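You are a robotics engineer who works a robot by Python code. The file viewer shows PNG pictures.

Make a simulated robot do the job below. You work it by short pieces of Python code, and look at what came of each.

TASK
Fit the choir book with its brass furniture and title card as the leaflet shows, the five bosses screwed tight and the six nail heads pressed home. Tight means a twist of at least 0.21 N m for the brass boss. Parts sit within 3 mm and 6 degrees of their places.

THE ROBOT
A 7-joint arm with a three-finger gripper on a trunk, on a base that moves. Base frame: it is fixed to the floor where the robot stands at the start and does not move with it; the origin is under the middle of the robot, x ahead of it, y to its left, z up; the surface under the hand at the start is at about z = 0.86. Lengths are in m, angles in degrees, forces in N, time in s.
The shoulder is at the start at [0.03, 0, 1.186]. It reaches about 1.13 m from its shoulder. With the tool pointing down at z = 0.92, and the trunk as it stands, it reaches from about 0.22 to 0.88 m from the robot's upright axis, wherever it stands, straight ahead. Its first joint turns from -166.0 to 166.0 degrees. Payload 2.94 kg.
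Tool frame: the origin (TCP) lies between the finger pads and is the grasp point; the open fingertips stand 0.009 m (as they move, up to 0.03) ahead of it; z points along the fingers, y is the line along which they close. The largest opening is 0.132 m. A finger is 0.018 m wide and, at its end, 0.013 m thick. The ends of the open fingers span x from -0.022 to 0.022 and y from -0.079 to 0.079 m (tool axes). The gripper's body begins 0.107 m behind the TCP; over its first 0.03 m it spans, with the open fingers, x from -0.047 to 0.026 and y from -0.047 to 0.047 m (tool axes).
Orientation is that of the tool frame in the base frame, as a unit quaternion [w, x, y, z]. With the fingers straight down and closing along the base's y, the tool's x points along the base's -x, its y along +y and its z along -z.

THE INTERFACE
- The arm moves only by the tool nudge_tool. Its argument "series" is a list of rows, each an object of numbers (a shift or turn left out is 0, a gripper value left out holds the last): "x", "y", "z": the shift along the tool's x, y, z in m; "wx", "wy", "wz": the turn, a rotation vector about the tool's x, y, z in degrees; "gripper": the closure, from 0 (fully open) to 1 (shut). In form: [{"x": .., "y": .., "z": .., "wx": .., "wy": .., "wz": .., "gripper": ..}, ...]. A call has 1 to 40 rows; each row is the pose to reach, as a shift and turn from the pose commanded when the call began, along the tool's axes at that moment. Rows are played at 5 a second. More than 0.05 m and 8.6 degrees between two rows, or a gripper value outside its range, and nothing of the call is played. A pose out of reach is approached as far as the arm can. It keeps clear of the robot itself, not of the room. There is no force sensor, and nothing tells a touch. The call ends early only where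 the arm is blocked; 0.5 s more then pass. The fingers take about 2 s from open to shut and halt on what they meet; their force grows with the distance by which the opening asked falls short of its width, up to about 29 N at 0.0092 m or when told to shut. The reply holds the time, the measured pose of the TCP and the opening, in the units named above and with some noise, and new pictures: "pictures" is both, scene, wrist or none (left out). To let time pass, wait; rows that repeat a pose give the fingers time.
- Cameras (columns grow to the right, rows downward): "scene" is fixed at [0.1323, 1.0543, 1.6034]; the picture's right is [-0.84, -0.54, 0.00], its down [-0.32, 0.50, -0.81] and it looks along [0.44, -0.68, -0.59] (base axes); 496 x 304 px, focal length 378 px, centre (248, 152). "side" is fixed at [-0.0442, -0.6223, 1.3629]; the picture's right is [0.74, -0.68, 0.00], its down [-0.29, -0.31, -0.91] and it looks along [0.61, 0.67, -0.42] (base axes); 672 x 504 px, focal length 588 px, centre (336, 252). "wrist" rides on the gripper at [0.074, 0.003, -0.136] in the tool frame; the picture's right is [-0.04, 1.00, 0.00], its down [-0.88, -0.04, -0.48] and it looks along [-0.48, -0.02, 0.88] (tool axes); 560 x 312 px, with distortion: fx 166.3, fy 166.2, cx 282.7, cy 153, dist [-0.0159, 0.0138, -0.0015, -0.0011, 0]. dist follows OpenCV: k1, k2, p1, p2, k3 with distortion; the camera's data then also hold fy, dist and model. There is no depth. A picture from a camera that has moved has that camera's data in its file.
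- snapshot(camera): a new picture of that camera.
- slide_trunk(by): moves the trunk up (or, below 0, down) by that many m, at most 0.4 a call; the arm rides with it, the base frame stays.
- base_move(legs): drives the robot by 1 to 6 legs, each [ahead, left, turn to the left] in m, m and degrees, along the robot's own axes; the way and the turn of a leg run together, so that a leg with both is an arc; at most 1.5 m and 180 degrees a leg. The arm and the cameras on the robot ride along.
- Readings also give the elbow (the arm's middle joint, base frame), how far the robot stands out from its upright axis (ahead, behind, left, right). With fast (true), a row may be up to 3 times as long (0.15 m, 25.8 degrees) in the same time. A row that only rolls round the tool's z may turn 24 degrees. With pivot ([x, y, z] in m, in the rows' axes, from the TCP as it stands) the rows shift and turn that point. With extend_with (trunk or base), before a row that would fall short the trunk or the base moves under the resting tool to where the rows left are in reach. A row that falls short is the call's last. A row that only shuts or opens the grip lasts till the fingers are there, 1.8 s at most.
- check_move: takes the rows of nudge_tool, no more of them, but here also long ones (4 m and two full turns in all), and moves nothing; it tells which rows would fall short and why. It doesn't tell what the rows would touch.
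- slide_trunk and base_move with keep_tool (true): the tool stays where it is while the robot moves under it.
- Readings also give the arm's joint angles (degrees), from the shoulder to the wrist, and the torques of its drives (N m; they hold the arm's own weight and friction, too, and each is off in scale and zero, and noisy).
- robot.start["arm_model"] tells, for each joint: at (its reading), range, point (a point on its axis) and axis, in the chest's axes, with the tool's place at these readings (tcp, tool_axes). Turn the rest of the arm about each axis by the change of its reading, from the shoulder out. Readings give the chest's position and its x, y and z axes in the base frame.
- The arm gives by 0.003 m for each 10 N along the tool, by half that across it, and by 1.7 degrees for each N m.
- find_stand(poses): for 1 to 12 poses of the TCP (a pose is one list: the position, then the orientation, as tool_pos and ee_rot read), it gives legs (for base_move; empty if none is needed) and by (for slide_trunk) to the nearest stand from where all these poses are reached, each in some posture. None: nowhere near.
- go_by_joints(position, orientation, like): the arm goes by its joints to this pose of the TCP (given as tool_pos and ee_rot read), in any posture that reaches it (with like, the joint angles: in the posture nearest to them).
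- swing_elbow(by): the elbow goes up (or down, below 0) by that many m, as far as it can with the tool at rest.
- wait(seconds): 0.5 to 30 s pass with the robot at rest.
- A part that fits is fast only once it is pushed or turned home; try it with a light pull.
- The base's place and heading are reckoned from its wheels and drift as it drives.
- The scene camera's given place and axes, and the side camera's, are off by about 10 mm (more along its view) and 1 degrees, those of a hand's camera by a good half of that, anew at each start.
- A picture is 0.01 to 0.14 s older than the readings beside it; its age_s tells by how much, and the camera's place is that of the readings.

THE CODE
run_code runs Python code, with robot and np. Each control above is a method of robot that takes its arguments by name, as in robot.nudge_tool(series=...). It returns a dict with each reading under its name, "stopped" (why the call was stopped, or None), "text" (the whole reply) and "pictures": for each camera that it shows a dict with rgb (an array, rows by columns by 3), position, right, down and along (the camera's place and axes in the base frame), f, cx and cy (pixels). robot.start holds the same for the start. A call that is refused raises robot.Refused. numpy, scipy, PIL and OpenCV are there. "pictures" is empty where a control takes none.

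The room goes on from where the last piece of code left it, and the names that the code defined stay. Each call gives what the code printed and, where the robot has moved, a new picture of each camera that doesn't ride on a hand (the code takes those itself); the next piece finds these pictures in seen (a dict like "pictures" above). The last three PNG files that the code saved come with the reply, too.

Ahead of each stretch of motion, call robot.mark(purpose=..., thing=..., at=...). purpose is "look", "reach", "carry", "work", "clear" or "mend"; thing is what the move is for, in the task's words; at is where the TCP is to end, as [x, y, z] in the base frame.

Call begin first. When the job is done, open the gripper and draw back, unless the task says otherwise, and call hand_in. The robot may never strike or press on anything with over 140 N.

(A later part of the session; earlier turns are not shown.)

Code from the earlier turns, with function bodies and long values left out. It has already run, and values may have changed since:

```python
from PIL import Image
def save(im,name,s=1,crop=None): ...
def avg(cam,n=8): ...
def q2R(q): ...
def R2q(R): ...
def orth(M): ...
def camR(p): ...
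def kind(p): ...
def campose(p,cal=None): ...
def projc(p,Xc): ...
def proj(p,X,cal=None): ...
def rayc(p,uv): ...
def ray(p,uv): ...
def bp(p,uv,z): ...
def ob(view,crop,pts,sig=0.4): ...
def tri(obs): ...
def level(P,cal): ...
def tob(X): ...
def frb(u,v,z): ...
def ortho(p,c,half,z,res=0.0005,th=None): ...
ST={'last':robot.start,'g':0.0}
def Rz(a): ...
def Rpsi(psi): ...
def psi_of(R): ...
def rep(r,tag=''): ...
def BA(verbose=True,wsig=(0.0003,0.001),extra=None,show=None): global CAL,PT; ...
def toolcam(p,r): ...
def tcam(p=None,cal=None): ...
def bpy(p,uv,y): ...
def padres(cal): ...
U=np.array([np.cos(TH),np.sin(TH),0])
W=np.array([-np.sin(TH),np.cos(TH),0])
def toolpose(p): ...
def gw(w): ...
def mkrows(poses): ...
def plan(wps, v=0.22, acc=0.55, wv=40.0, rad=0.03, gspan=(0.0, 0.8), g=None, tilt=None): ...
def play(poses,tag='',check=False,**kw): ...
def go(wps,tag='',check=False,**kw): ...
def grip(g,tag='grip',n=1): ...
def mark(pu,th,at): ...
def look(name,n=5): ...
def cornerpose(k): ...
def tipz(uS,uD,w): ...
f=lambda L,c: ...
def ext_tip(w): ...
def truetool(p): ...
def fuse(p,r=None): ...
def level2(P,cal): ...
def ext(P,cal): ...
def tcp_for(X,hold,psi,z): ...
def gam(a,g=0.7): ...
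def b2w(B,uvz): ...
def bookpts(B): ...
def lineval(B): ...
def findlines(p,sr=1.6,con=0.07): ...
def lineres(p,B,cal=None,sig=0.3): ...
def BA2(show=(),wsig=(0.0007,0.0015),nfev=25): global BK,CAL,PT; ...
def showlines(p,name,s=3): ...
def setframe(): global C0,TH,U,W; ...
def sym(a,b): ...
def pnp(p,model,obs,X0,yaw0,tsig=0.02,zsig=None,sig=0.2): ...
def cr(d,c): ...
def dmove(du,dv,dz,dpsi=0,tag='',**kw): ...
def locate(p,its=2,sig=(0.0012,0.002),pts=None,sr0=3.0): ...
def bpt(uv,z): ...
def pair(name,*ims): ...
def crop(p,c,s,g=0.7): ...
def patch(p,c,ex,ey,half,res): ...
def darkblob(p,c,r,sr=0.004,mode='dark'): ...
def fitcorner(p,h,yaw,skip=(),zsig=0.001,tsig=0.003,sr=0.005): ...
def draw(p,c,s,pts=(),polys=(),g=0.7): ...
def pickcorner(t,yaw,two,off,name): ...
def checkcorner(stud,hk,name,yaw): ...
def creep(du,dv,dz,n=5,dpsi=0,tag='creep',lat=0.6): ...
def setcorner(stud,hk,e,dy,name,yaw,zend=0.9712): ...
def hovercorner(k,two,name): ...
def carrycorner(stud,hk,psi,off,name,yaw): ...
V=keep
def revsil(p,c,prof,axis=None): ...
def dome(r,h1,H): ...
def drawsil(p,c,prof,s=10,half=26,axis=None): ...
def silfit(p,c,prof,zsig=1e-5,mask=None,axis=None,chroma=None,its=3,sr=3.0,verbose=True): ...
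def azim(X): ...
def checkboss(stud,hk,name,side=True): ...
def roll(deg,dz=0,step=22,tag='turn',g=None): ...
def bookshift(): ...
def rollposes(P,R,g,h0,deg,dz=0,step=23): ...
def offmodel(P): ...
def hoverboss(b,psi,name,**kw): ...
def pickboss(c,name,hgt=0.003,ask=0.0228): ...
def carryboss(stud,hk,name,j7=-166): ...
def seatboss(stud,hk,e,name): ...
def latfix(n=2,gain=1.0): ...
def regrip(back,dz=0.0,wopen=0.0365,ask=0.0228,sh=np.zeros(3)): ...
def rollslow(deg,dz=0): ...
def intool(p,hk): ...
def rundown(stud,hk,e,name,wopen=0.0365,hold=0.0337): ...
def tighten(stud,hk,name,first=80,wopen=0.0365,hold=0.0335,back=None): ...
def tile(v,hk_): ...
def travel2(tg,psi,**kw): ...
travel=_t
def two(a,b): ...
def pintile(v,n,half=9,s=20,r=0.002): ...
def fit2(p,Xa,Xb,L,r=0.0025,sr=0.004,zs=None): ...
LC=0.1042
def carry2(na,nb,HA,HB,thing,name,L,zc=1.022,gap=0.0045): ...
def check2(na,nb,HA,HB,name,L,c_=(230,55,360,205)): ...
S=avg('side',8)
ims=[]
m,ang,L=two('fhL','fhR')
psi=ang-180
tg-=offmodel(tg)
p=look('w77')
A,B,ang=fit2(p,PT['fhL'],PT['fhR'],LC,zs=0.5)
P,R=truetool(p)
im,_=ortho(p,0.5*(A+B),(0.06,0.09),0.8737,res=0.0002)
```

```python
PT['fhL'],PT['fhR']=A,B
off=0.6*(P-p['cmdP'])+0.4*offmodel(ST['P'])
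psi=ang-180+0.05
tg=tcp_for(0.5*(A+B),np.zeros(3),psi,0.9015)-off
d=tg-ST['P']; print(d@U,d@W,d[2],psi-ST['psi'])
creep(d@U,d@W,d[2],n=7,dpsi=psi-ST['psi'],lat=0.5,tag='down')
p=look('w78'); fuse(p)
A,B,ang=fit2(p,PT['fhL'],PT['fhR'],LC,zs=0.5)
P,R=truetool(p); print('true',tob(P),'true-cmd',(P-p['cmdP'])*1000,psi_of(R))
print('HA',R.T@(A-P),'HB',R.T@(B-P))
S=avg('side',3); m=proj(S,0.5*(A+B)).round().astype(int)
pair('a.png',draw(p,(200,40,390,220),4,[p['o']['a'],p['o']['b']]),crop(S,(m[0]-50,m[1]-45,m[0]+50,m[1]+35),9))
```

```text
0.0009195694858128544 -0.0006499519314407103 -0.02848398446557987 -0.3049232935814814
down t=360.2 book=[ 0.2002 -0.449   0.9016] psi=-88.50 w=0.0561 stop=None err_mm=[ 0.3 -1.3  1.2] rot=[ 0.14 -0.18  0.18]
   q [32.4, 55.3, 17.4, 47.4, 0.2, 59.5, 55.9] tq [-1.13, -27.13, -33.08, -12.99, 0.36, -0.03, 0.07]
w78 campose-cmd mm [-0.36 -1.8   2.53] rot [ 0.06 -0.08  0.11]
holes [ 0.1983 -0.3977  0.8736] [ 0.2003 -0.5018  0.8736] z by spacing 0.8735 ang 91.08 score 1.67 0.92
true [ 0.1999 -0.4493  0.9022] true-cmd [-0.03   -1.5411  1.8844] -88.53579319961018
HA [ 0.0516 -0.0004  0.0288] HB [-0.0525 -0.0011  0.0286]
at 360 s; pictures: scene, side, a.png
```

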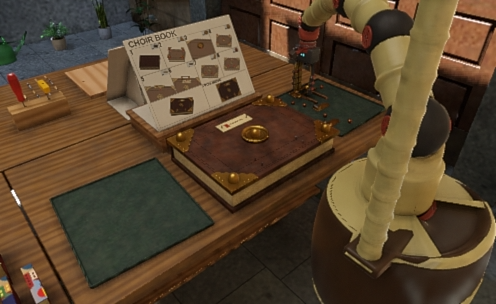

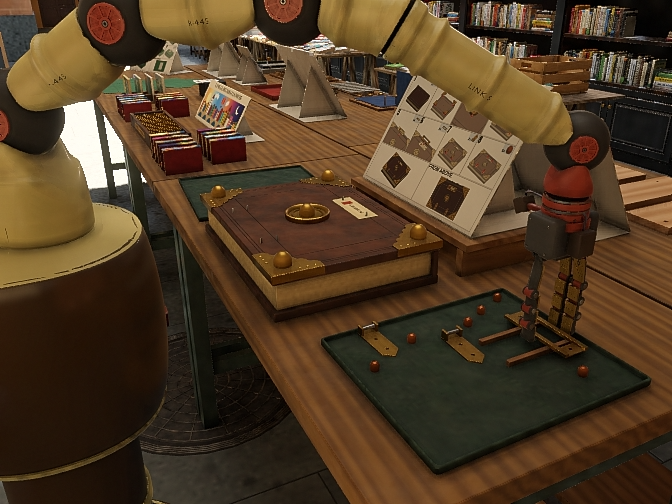

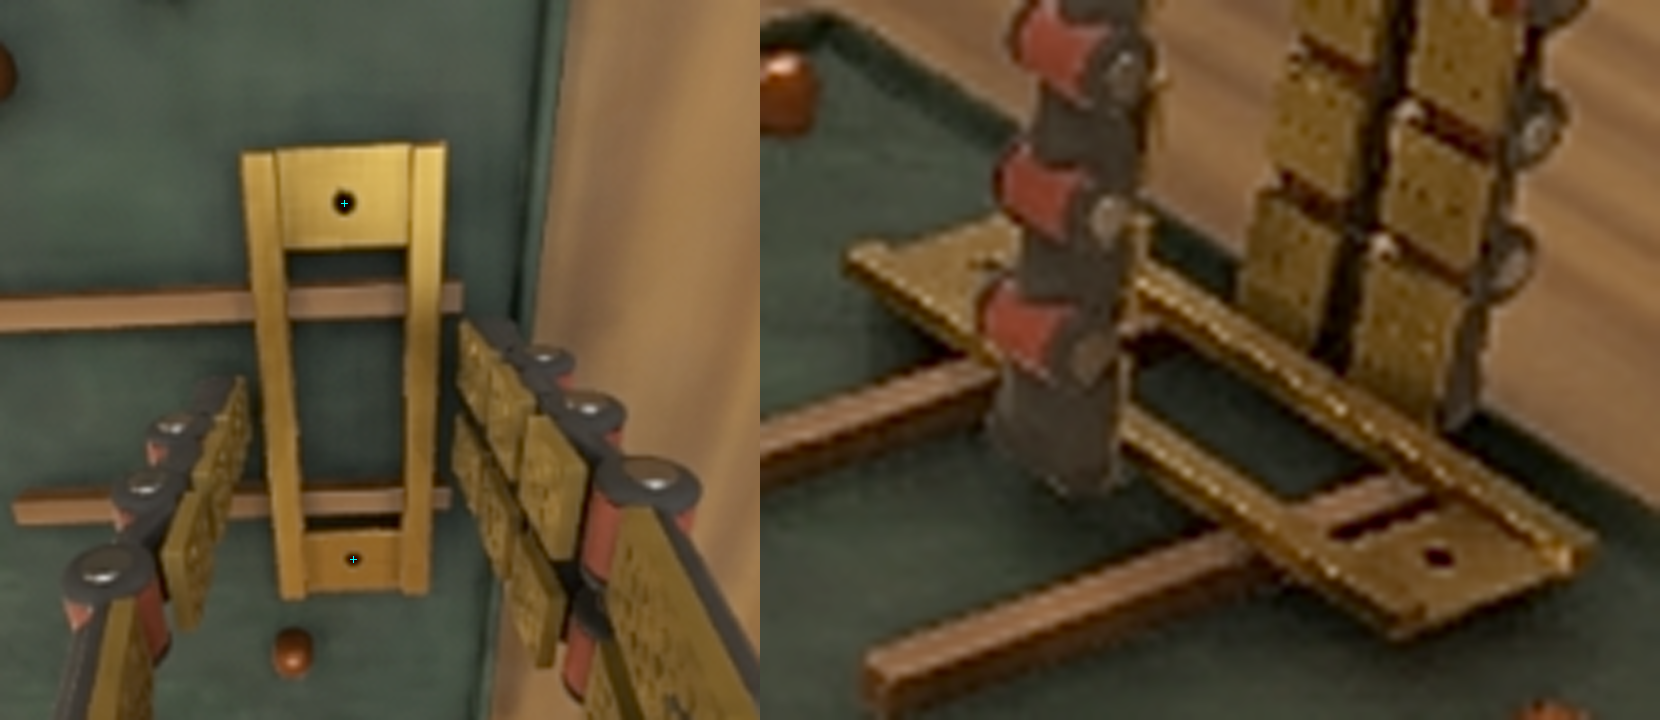

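```python
grip(gw(0.0425),'close')
p=look('w79'); fuse(p)
A,B,ang=fit2(p,A,B,LC,zs=0.5)
P,R=truetool(p); print('true',tob(P),'true-cmd',(P-p['cmdP'])*1000,psi_of(R))
HA,HB=R.T@(A-P),R.T@(B-P); print('HA',HA,'HB',HB)
S=avg('side',3); m=proj(S,0.5*(A+B)).round().astype(int)
pair('a.png',draw(p,(200,40,390,220),4,[p['o']['a'],p['o']['b']]),crop(S,(m[0]-50,m[1]-45,m[0]+50,m[1]+35),9))
```

```text
close t=360.9 book=[ 0.1998 -0.449   0.9015] psi=-88.59 w=0.0462 stop=None err_mm=[ 0.  -1.2  1.1] rot=[ 0.16 -0.02  0.09]
   q [32.4, 55.4, 17.4, 47.3, 0.2, 59.6, 55.9] tq [-1.64, -27.42, -33.25, -13.11, 0.62, 0.11, 0.15]
w79 campose-cmd mm [-0.59 -1.67  2.39] rot [ 0.11 -0.03  0.1 ]
holes [ 0.1985 -0.3978  0.8736] [ 0.2008 -0.502   0.8736] z by spacing 0.8737 ang 91.27 score 1.66 0.9
true [ 0.1996 -0.4493  0.9021] true-cmd [-0.2962 -1.4299  1.7642] -88.58514751694469
HA [0.0515 0.0001 0.0286] HB [-0.0528 -0.0001  0.0283]
at 361 s; pictures: scene, side, a.png
```

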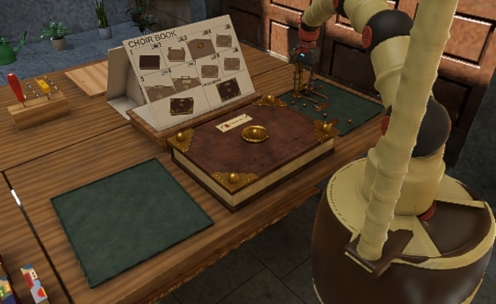

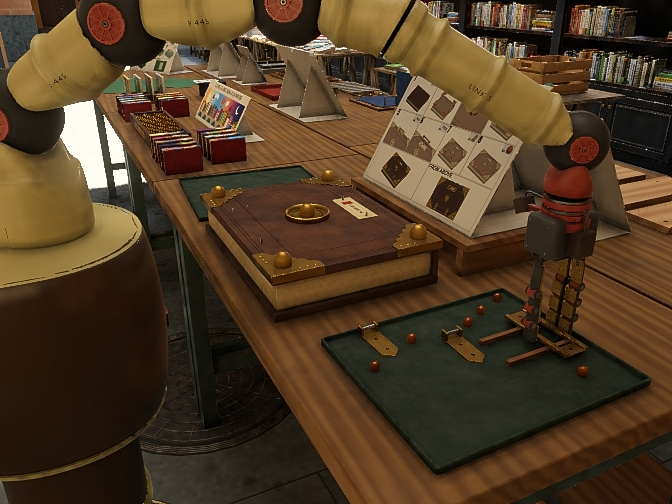

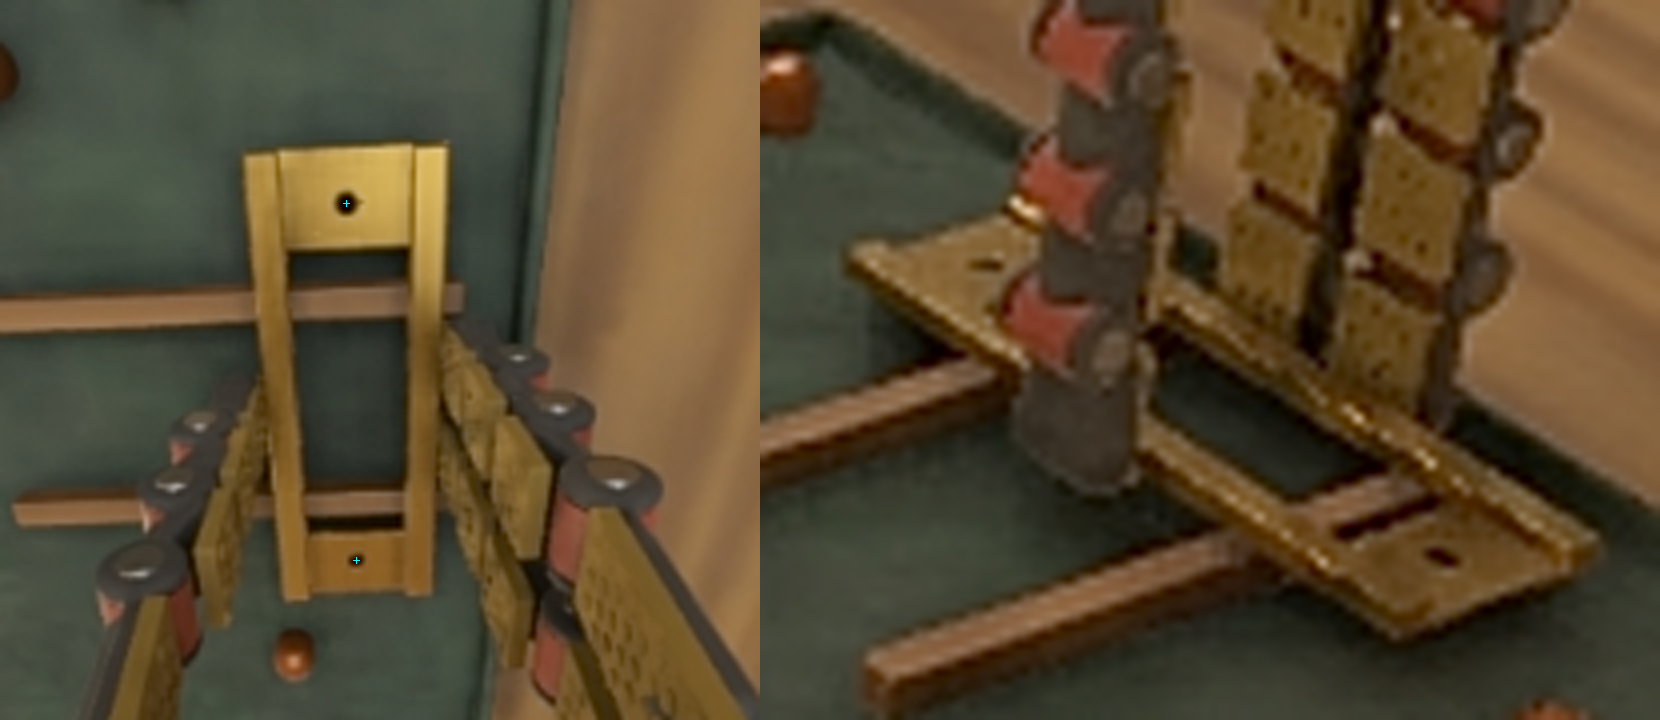

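```python
e,dy=carry2('pCL','pCR',HA,HB,'brass frame','w80',LC,zc=1.022,gap=0.005)
```

```text
carry t=366.7 book=[ 0.1049 -0.0001  0.9863] psi=-89.58 w=0.0462 stop=None err_mm=[-1.2 -2.2  0.4] rot=[-0.02 -0.16  0.28]
   q [-2.3, 15.4, 32.6, 88.1, 0.1, 43.3, 91.6] tq [-1.58, -18.36, -28.37, -10.93, 0.39, -0.09, 0.1]
w80 campose-cmd mm [-1.61 -1.75  2.34] rot [-0.01 -0.2   0.3 ]
locate n_u 243 n_v 16 rms 0.1 adj [ 0.3  1.2 -0.9 -0.2  1.1 -0.5] sd [0.14 0.31 0.12] tcp [0.1044 0.0012 0.9864] psi -89.59 true-cmd [-1.3 -0.8  0.5]
hole px shift [ 0.02 -0.  ] [0.06 0.37]
a-pin [-0.132   0.4075  9.1098] b-pin [0.3465 0.6108 9.3473] mean (z over cover) [ 0.1072  0.5091 14.4456] yaw err 0.26
at 367 s; pictures: scene, side, a.png
```

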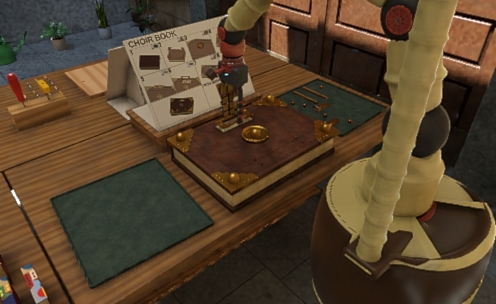

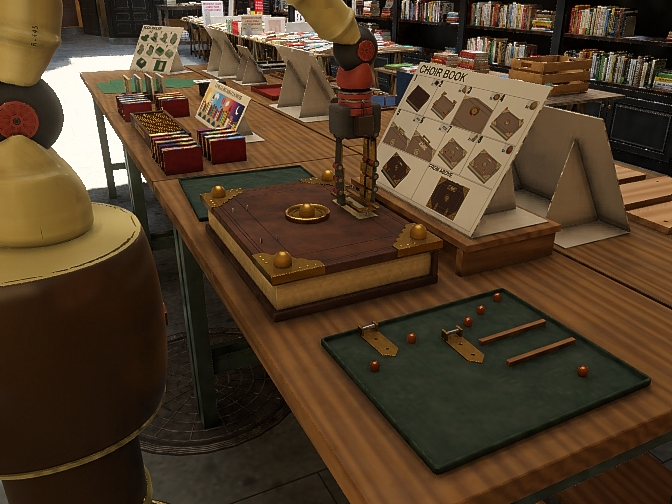

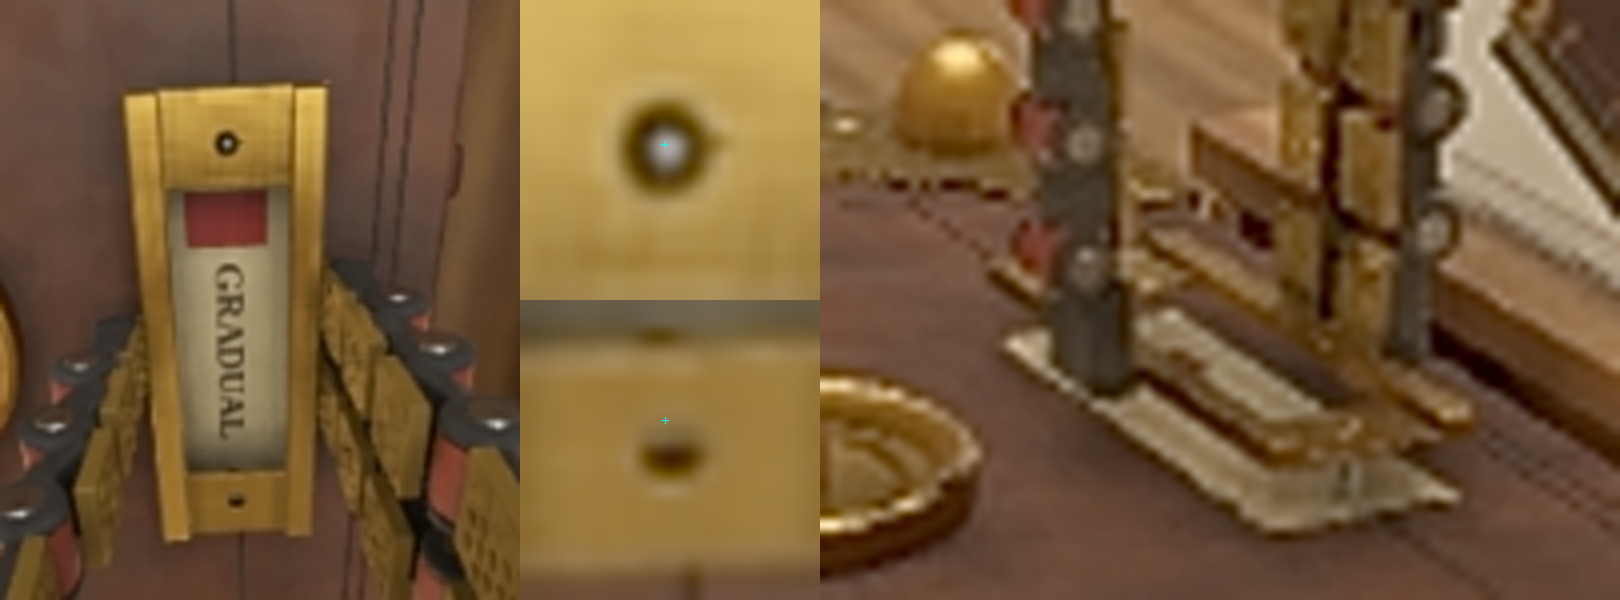

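```python
creep(-0.5*e[0],-0.7*e[1],-0.0105,n=7,dpsi=-0.6*dy,lat=0.3,tag='lower')
e,dy=check2('pCL','pCR',HA,HB,'w81',LC)
```

```text
lower t=368.4 book=[0.1028 0.0004 0.9764] psi=-90.15 w=0.0462 stop=None err_mm=[-3.  -0.7  1. ] rot=[-0.09 -0.07 -0.14]
   q [-2.3, 16.1, 33.1, 88.0, 0.0, 42.4, 92.2] tq [-1.38, -18.08, -28.17, -11.65, 0.45, 0.06, 0.1]
w81 campose-cmd mm [-1.81 -0.78  3.09] rot [-0.17 -0.07 -0.06]
locate n_u 240 n_v 20 rms 0.09 adj [ 0.6  0.2 -0.5  0.9 -0.2  0.2] sd [0.12 0.29 0.11] tcp [0.1038 0.001  0.9769] psi -90.1 true-cmd [-1.8 -0.4  1.5]
hole px shift [-0.68 -1.26] [-0.29 -0.14]
a-pin [-0.2614  0.2389 -0.4808] b-pin [-0.708   0.4424 -0.1281] mean (z over cover) [-0.4847  0.3407  4.9127] yaw err -0.25
at 368 s; pictures: scene, side, a.png
```

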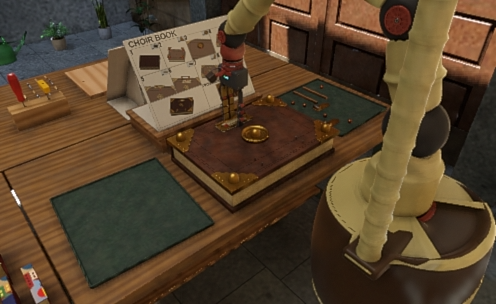

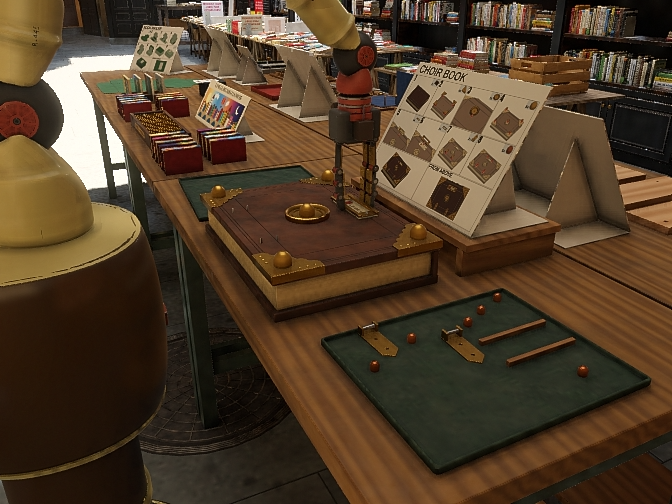

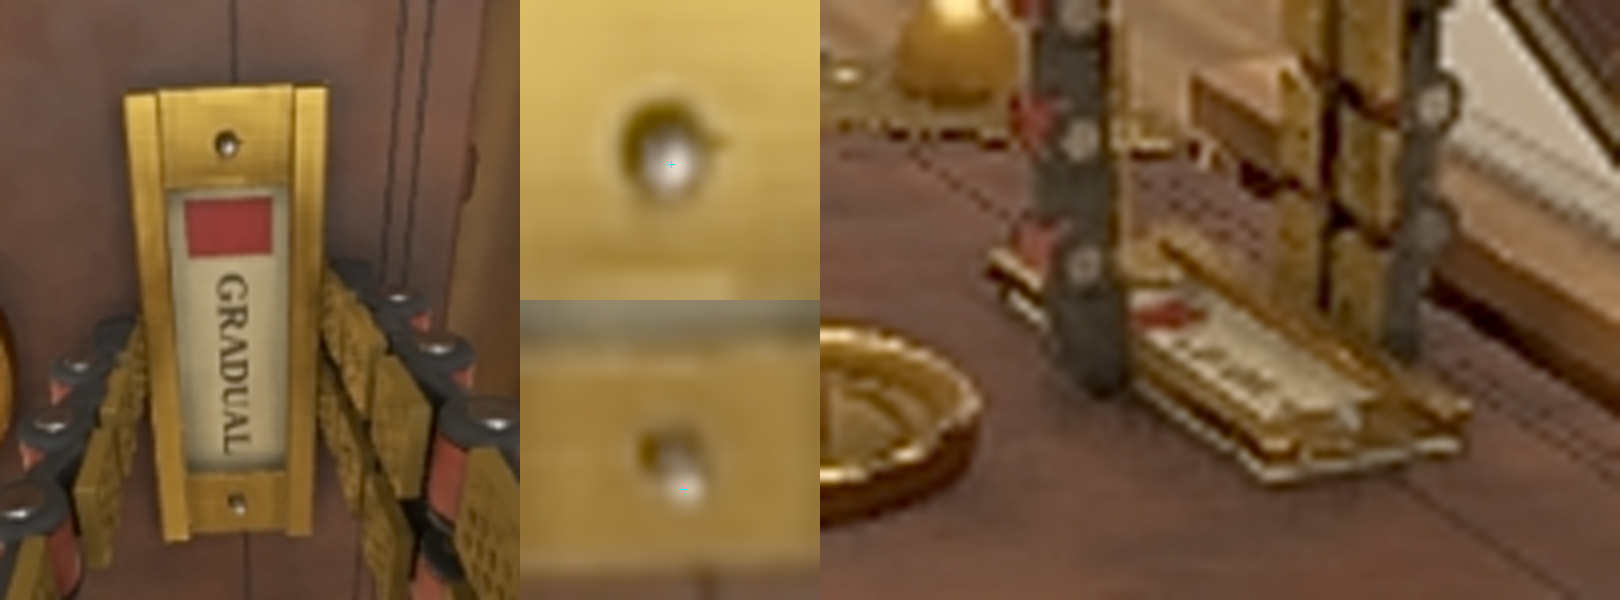

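```python
mark('clear','brass frame',ST['P'])
grip(gw(0.056),'release')
p=look('w82'); fuse(p); locate(p)
S=avg('side',6); m=proj(S,0.5*(PT['pCL']+PT['pCR'])).round().astype(int)
pair('a.png',crop(p,(230,55,360,205),5,0.8),crop(S,(m[0]-40,m[1]-35,m[0]+40,m[1]+25),10))
ims=[]
for k in ('w71','w77','w79'):
    im,_=ortho(V[k],0.5*(PT['c2a']+PT['c2b']),(0.04,0.06),0.8665,res=0.0002); im2,_=ortho(V[k],0.5*(PT['c1a']+PT['c1b']),(0.04,0.06),0.8665,res=0.0002); ims.append(gam(np.hstack([im,im2]),0.7))
Image.fromarray(np.vstack(ims)).save('b.png')
Image.fromarray(np.hstack([crop(S,(350,315,405,365),14),crop(S,(435,320,490,370),14)])).save('c.png')
```

```text
release t=369.4 book=[0.103  0.0007 0.9763] psi=-90.15 w=0.0556 stop=None err_mm=[-2.7 -0.5  0.9] rot=[-0.16  0.02 -0.14]
   q [-2.4, 16.2, 33.0, 87.9, -0.1, 42.5, 92.4] tq [-2.03, -17.94, -28.25, -11.19, 0.34, 0.05, 0.11]
w82 campose-cmd mm [-1.52 -0.55  2.96] rot [-0.21  0.   -0.09]
locate n_u 248 n_v 19 rms 0.1 adj [ 0.3 -0.1 -0.6  1.5 -0.2 -0.4] sd [0.12 0.28 0.11] tcp [0.1039 0.001  0.9766] psi -90.15 true-cmd [-1.7 -0.4  1.2]
at 369 s; pictures: scene, side, a.png, b.png, c.png
```

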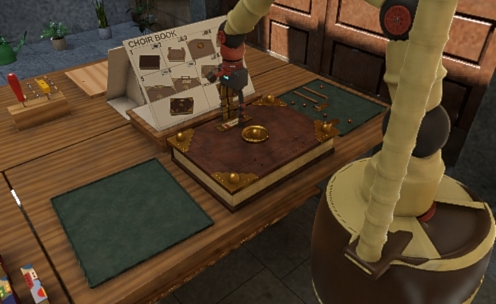

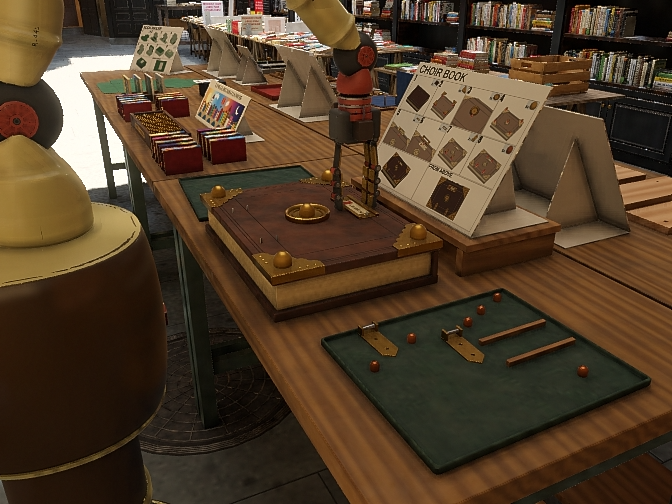

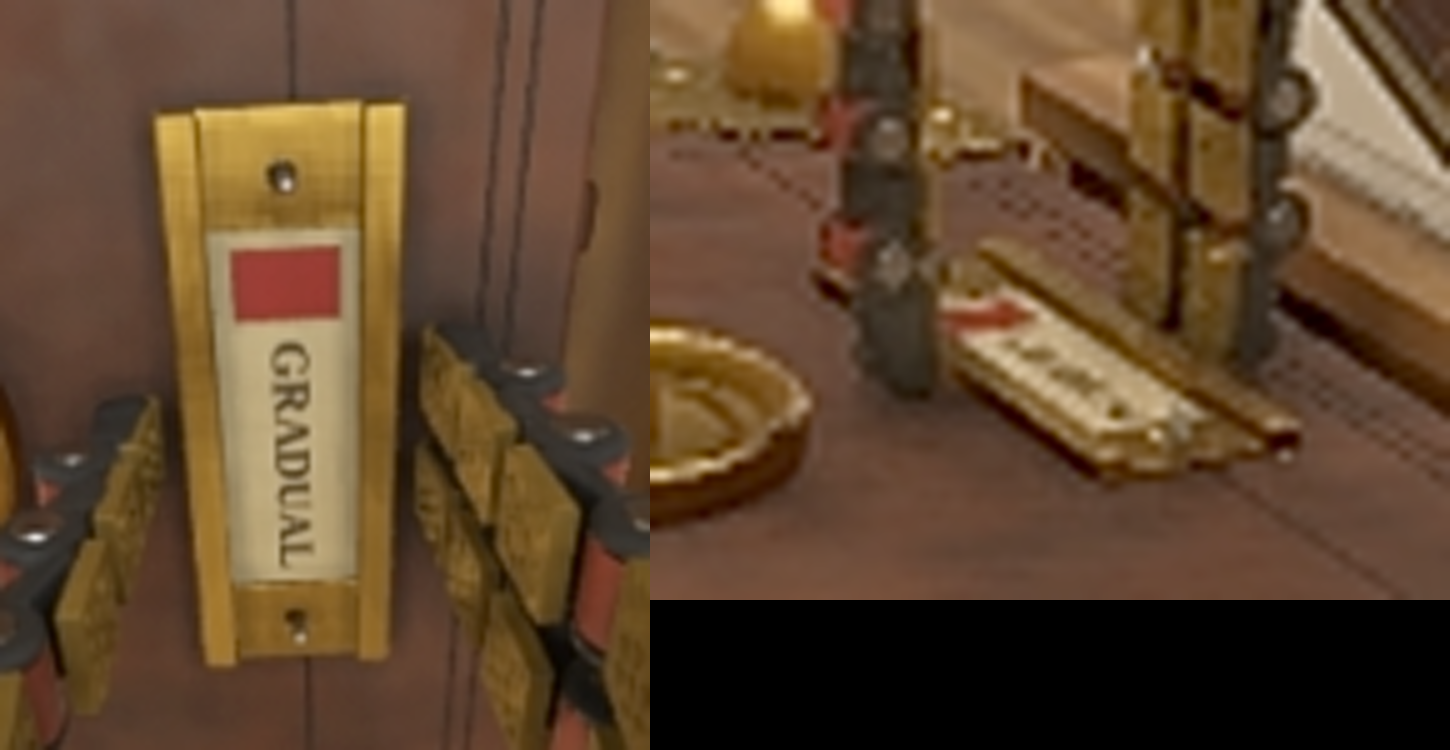

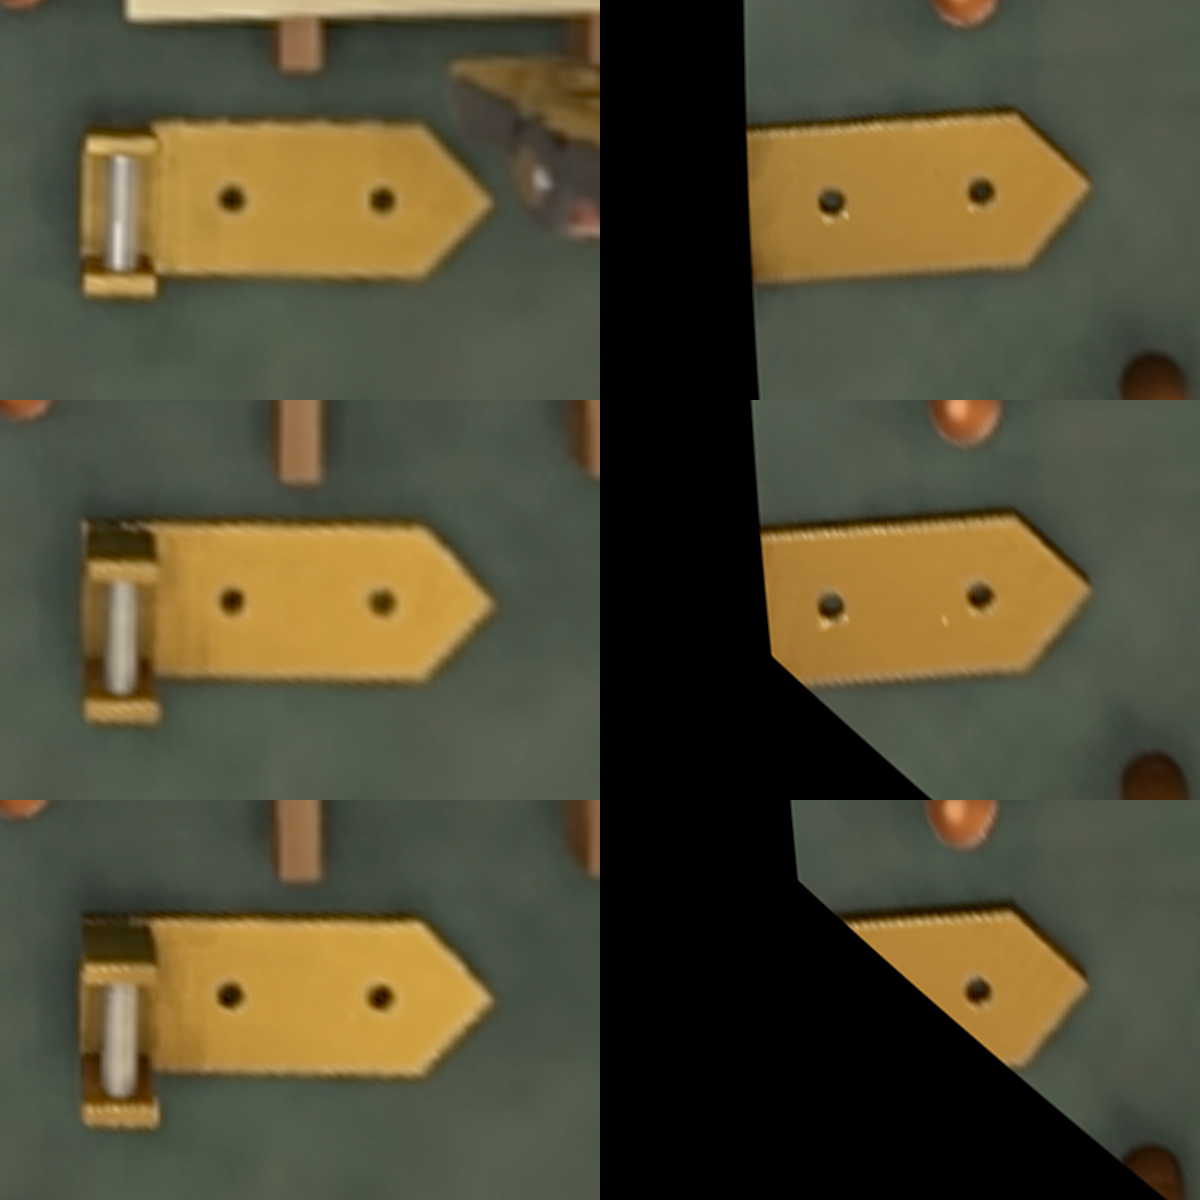

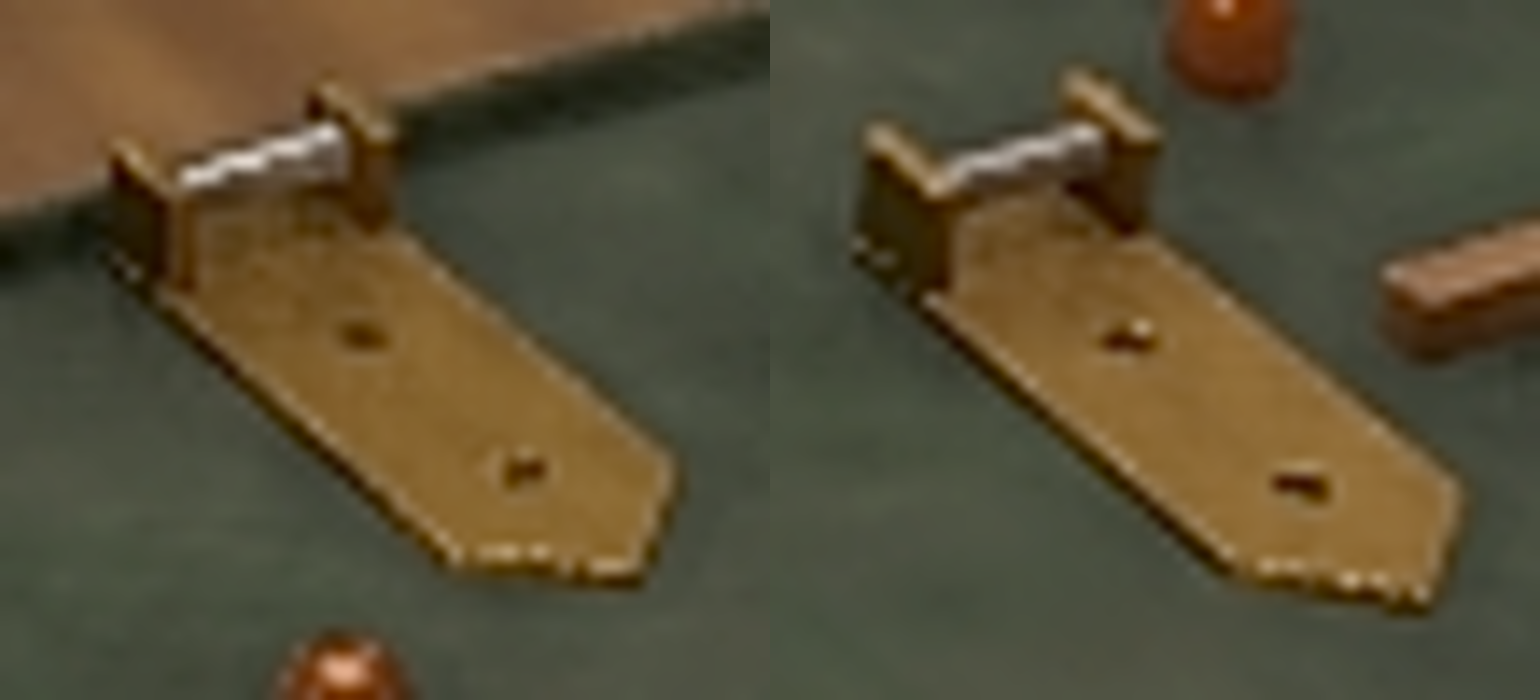

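```python
LK=0.02984
obs={'a':[],'b':[]}
for k in ('w71','w72','w73','w77','w78','w79'):
    p=V[k]
    for n in 'ab':
        uv,s=darkblob(p,PT['c2'+n],0.0025,0.003); print(k,n,tob(bp(p,uv,0.8665)),round(s,2)); obs[n].append((p,uv))
for n in 'ab':
    try: print(tri(obs[n]))
    except Exception as ex: print(ex)
```

```text
w71 a [ 0.0711 -0.4119  0.8665] 1.04
w71 b [ 0.0709 -0.442   0.8665] 0.99
w72 a [ 0.0714 -0.4108  0.8665] 1.16
w72 b [ 0.0711 -0.4408  0.8665] 1.07
w73 a [ 0.0715 -0.411   0.8665] 1.21
w73 b [ 0.0711 -0.441   0.8665] 1.1
w77 a [ 0.0707 -0.4119  0.8665] 0.98
w77 b [ 0.0704 -0.442   0.8665] 0.84
w78 a [ 0.0722 -0.4115  0.8665] 1.23
w78 b [ 0.0718 -0.4415  0.8665] 1.1
w79 a [ 0.0718 -0.4115  0.8665] 1.21
w79 b [ 0.0714 -0.4416  0.8665] 1.12
[ 0.5888 -0.2168  0.8654]
[ 0.5793 -0.2456  0.8653]
at 369 s; pictures: none, as the robot has not moved
```

```python
PT['c2a']=frb(0.0714,-0.4114,0.8666); PT['c2b']=frb(0.0711,-0.4415,0.8666)
def kn(A,B): d=(A-B)/np.linalg.norm(A-B); return A+0.0223*d
m,ang,L=two('c2a','c2b'); psi=ang-180; print(ang)
tg=tcp_for(kn(PT['c2a'],PT['c2b']),np.zeros(3),psi,0.922); tg-=offmodel(tg)
mark('reach','catch',tg-[0,0,0.023])
travel(tg,psi,zc=1.02,tag='to catch',tail=0.014,nt=6,g=gw(0.042),gspan=(0.25,0.6),rad=0.035)
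p=look('w83'); fuse(p)
A,B,ang=fit2(p,PT['c2a'],PT['c2b'],LK,zs=1.0)
P,R=truetool(p); print('true',tob(P),'true-cmd',(P-p['cmdP'])*1000,psi_of(R))
im,_=ortho(p,0.5*(A+B),(0.05,0.07),0.8666,res=0.0002)
pair('a.png',draw(p,(230,70,360,200),6,[p['o']['a'],p['o']['b']]),gam(im,0.7))
```

```text
89.42896462688526
to catch t=374.5 book=[ 0.0693 -0.3897  0.9214] psi=-90.72 w=0.0426 stop=None err_mm=[-3.3 -1.4  0.4] rot=[ 0.32 -0.05 -0.15]
   q [34.1, 30.7, 30.2, 74.5, 0.4, 44.6, 56.1] tq [-1.36, -21.86, -29.67, -10.91, 0.42, -0.05, 0.1]
w83 campose-cmd mm [-3.85  0.05  0.64] rot [ 0.49 -0.01 -0.07]
holes [ 0.0697 -0.4108  0.8666] [ 0.0693 -0.4406  0.8666] z by spacing 0.8666 ang 89.26 score 0.82 0.82
true [ 0.0688 -0.3891  0.9215] true-cmd [-3.5658 -0.6502  0.5426] -90.68218411442851
at 375 s; pictures: scene, side, a.png
```

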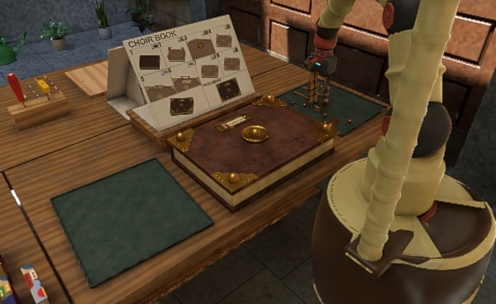

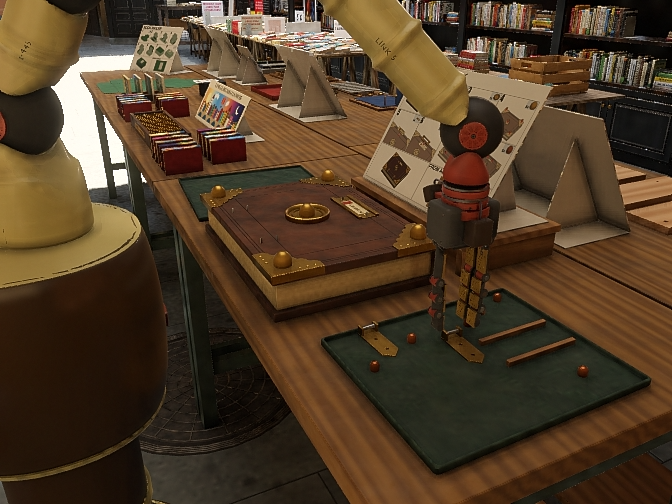

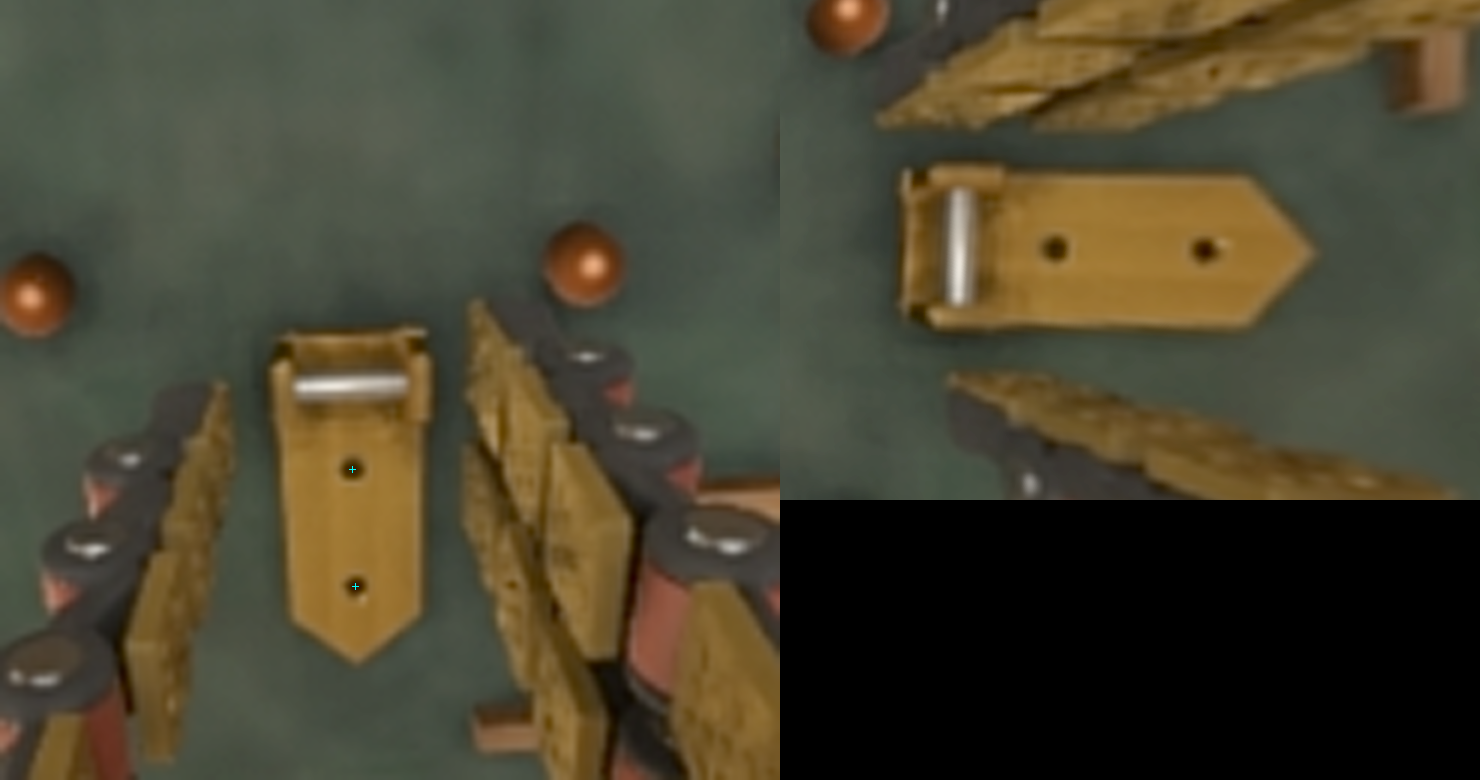

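```python
off=0.6*(P-p['cmdP'])+0.4*offmodel(ST['P'])
psi=ang-180+0.1
tg=tcp_for(kn(A,B),np.zeros(3),psi,0.8985)-off; tg[2]=0.8985-0.0013
d=tg-ST['P']; print(d@U,d@W,d[2],psi-ST['psi'])
creep(d@U,d@W,d[2],n=6,dpsi=psi-ST['psi'],lat=0.5,tag='down')
p=look('w84'); fuse(p)
A,B,ang=fit2(p,A,B,LK,zs=1.0)
P,R=truetool(p); print('true',tob(P),'true-cmd',(P-p['cmdP'])*1000,psi_of(R))
print('HA',R.T@(A-P),'HB',R.T@(B-P))
S=avg('side',3); m=proj(S,A).round().astype(int)
pair('a.png',draw(p,(230,70,360,200),6,[p['o']['a'],p['o']['b']]),crop(S,(m[0]-40,m[1]-45,m[0]+40,m[1]+30),10))
```

```text
0.00042723162958029857 0.0006151821503658772 -0.023757795006096205 -0.07304147913674797
down t=376.1 book=[ 0.0709 -0.3906  0.8986] psi=-90.72 w=0.0426 stop=None err_mm=[-2.6 -3.2  1.4] rot=[ 0.32 -0.05 -0.08]
   q [34.1, 32.6, 30.8, 73.6, 0.4, 42.9, 56.1] tq [-1.65, -22.37, -29.03, -10.62, 0.55, -0.11, 0.06]
w84 campose-cmd mm [-3.06 -1.46  2.34] rot [ 0.33  0.07 -0.1 ]
holes [ 0.0701 -0.4125  0.8666] [ 0.0697 -0.4427  0.8666] z by spacing 0.8685 ang 89.3 score 0.98 0.89
true [ 0.0704 -0.3899  0.8991] true-cmd [-2.8142 -2.3354  1.869 ] -90.73229993639409
HA [-0.0228  0.      0.0323] HB [-0.053   0.      0.0322]
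at 376 s; pictures: scene, side, a.png
```

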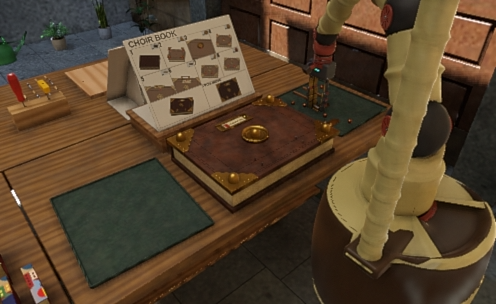

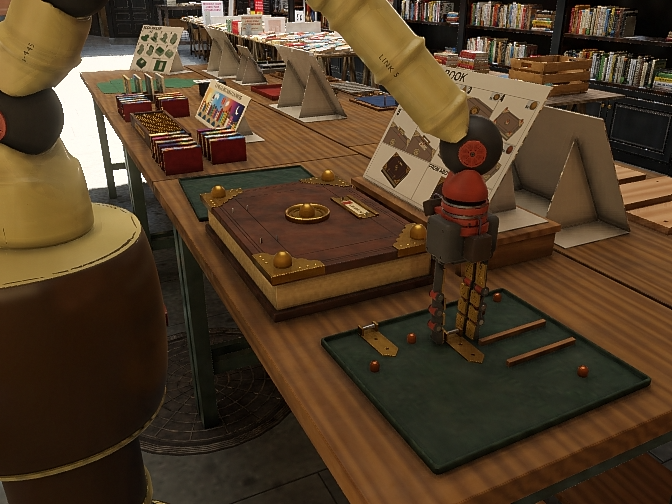

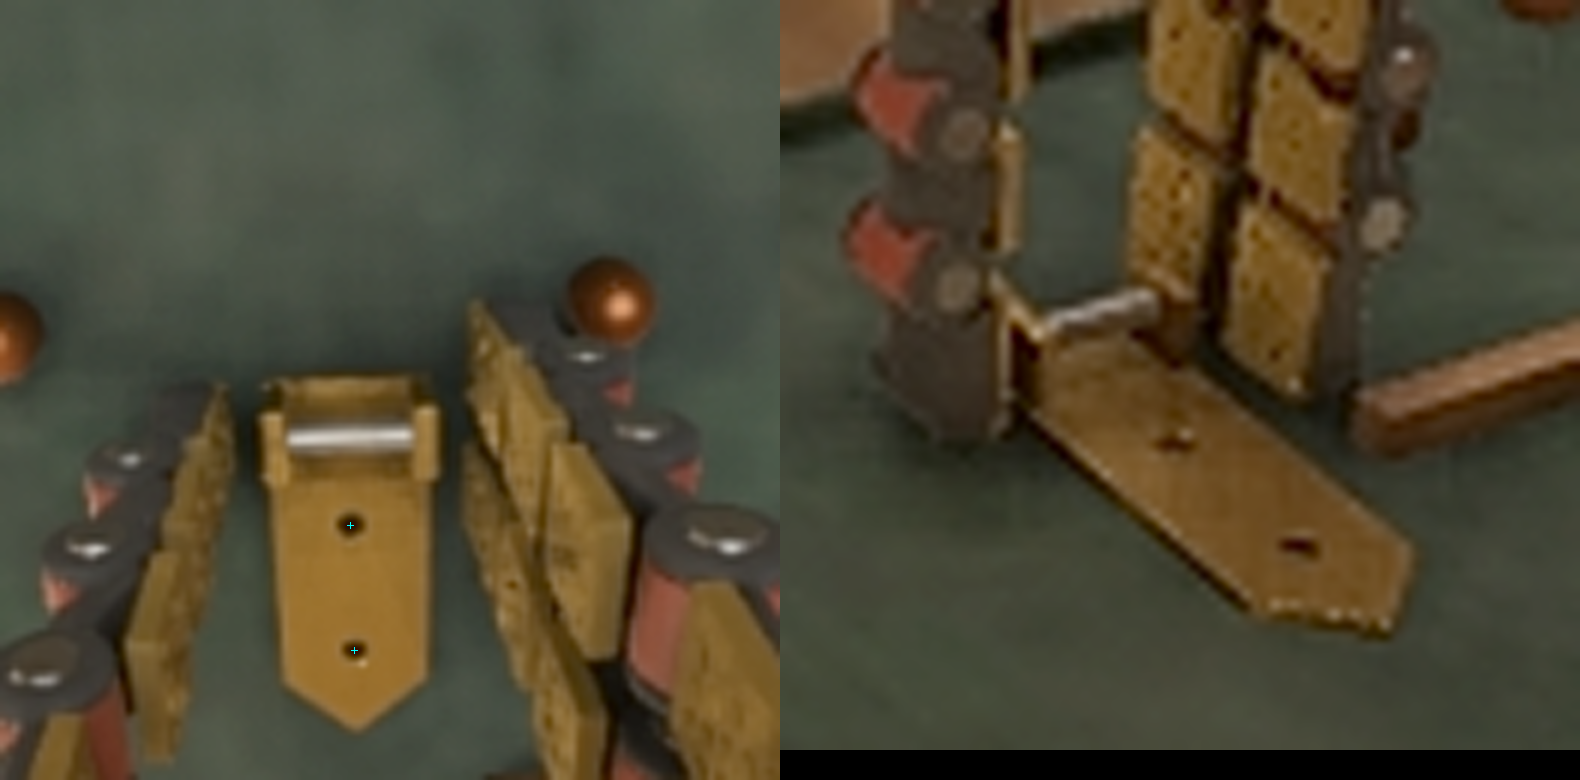

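```python
grip(gw(0.025),'close')
p=look('w85',8); fuse(p)
A,B,ang=fit2(p,A,B,LK,zs=1.0)
P,R=truetool(p); print('true',tob(P),'true-cmd',(P-p['cmdP'])*1000,psi_of(R))
HA,HB=R.T@(A-P),R.T@(B-P); print('HA',HA,'HB',HB)
S=avg('side',3); m=proj(S,A).round().astype(int)
pair('a.png',draw(p,(230,70,360,200),6,[p['o']['a'],p['o']['b']]),crop(S,(m[0]-40,m[1]-45,m[0]+40,m[1]+30),10))
```

```text
close t=377.1 book=[ 0.0715 -0.3892  0.8977] psi=-90.73 w=0.0299 stop=None err_mm=[-1.6 -2.   0.5] rot=[ 0.04 -0.25 -0.08]
   q [34.0, 32.2, 31.0, 74.0, 0.4, 42.3, 56.2] tq [-1.38, -21.79, -29.3, -10.68, 0.47, 0.04, 0.17]
w85 campose-cmd mm [-1.93 -1.7   1.08] rot [-0.07 -0.24 -0.12]
holes [ 0.0711 -0.4117  0.8666] [ 0.0708 -0.4415  0.8666] z by spacing 0.8665 ang 89.38 score 0.94 0.84
true [ 0.0713 -0.3891  0.898 ] true-cmd [-1.7532 -1.8585  0.7905] -90.74441789907321
HA [-0.0226 -0.      0.0314] HB [-0.0524  0.      0.0313]
at 377 s; pictures: scene, side, a.png
```

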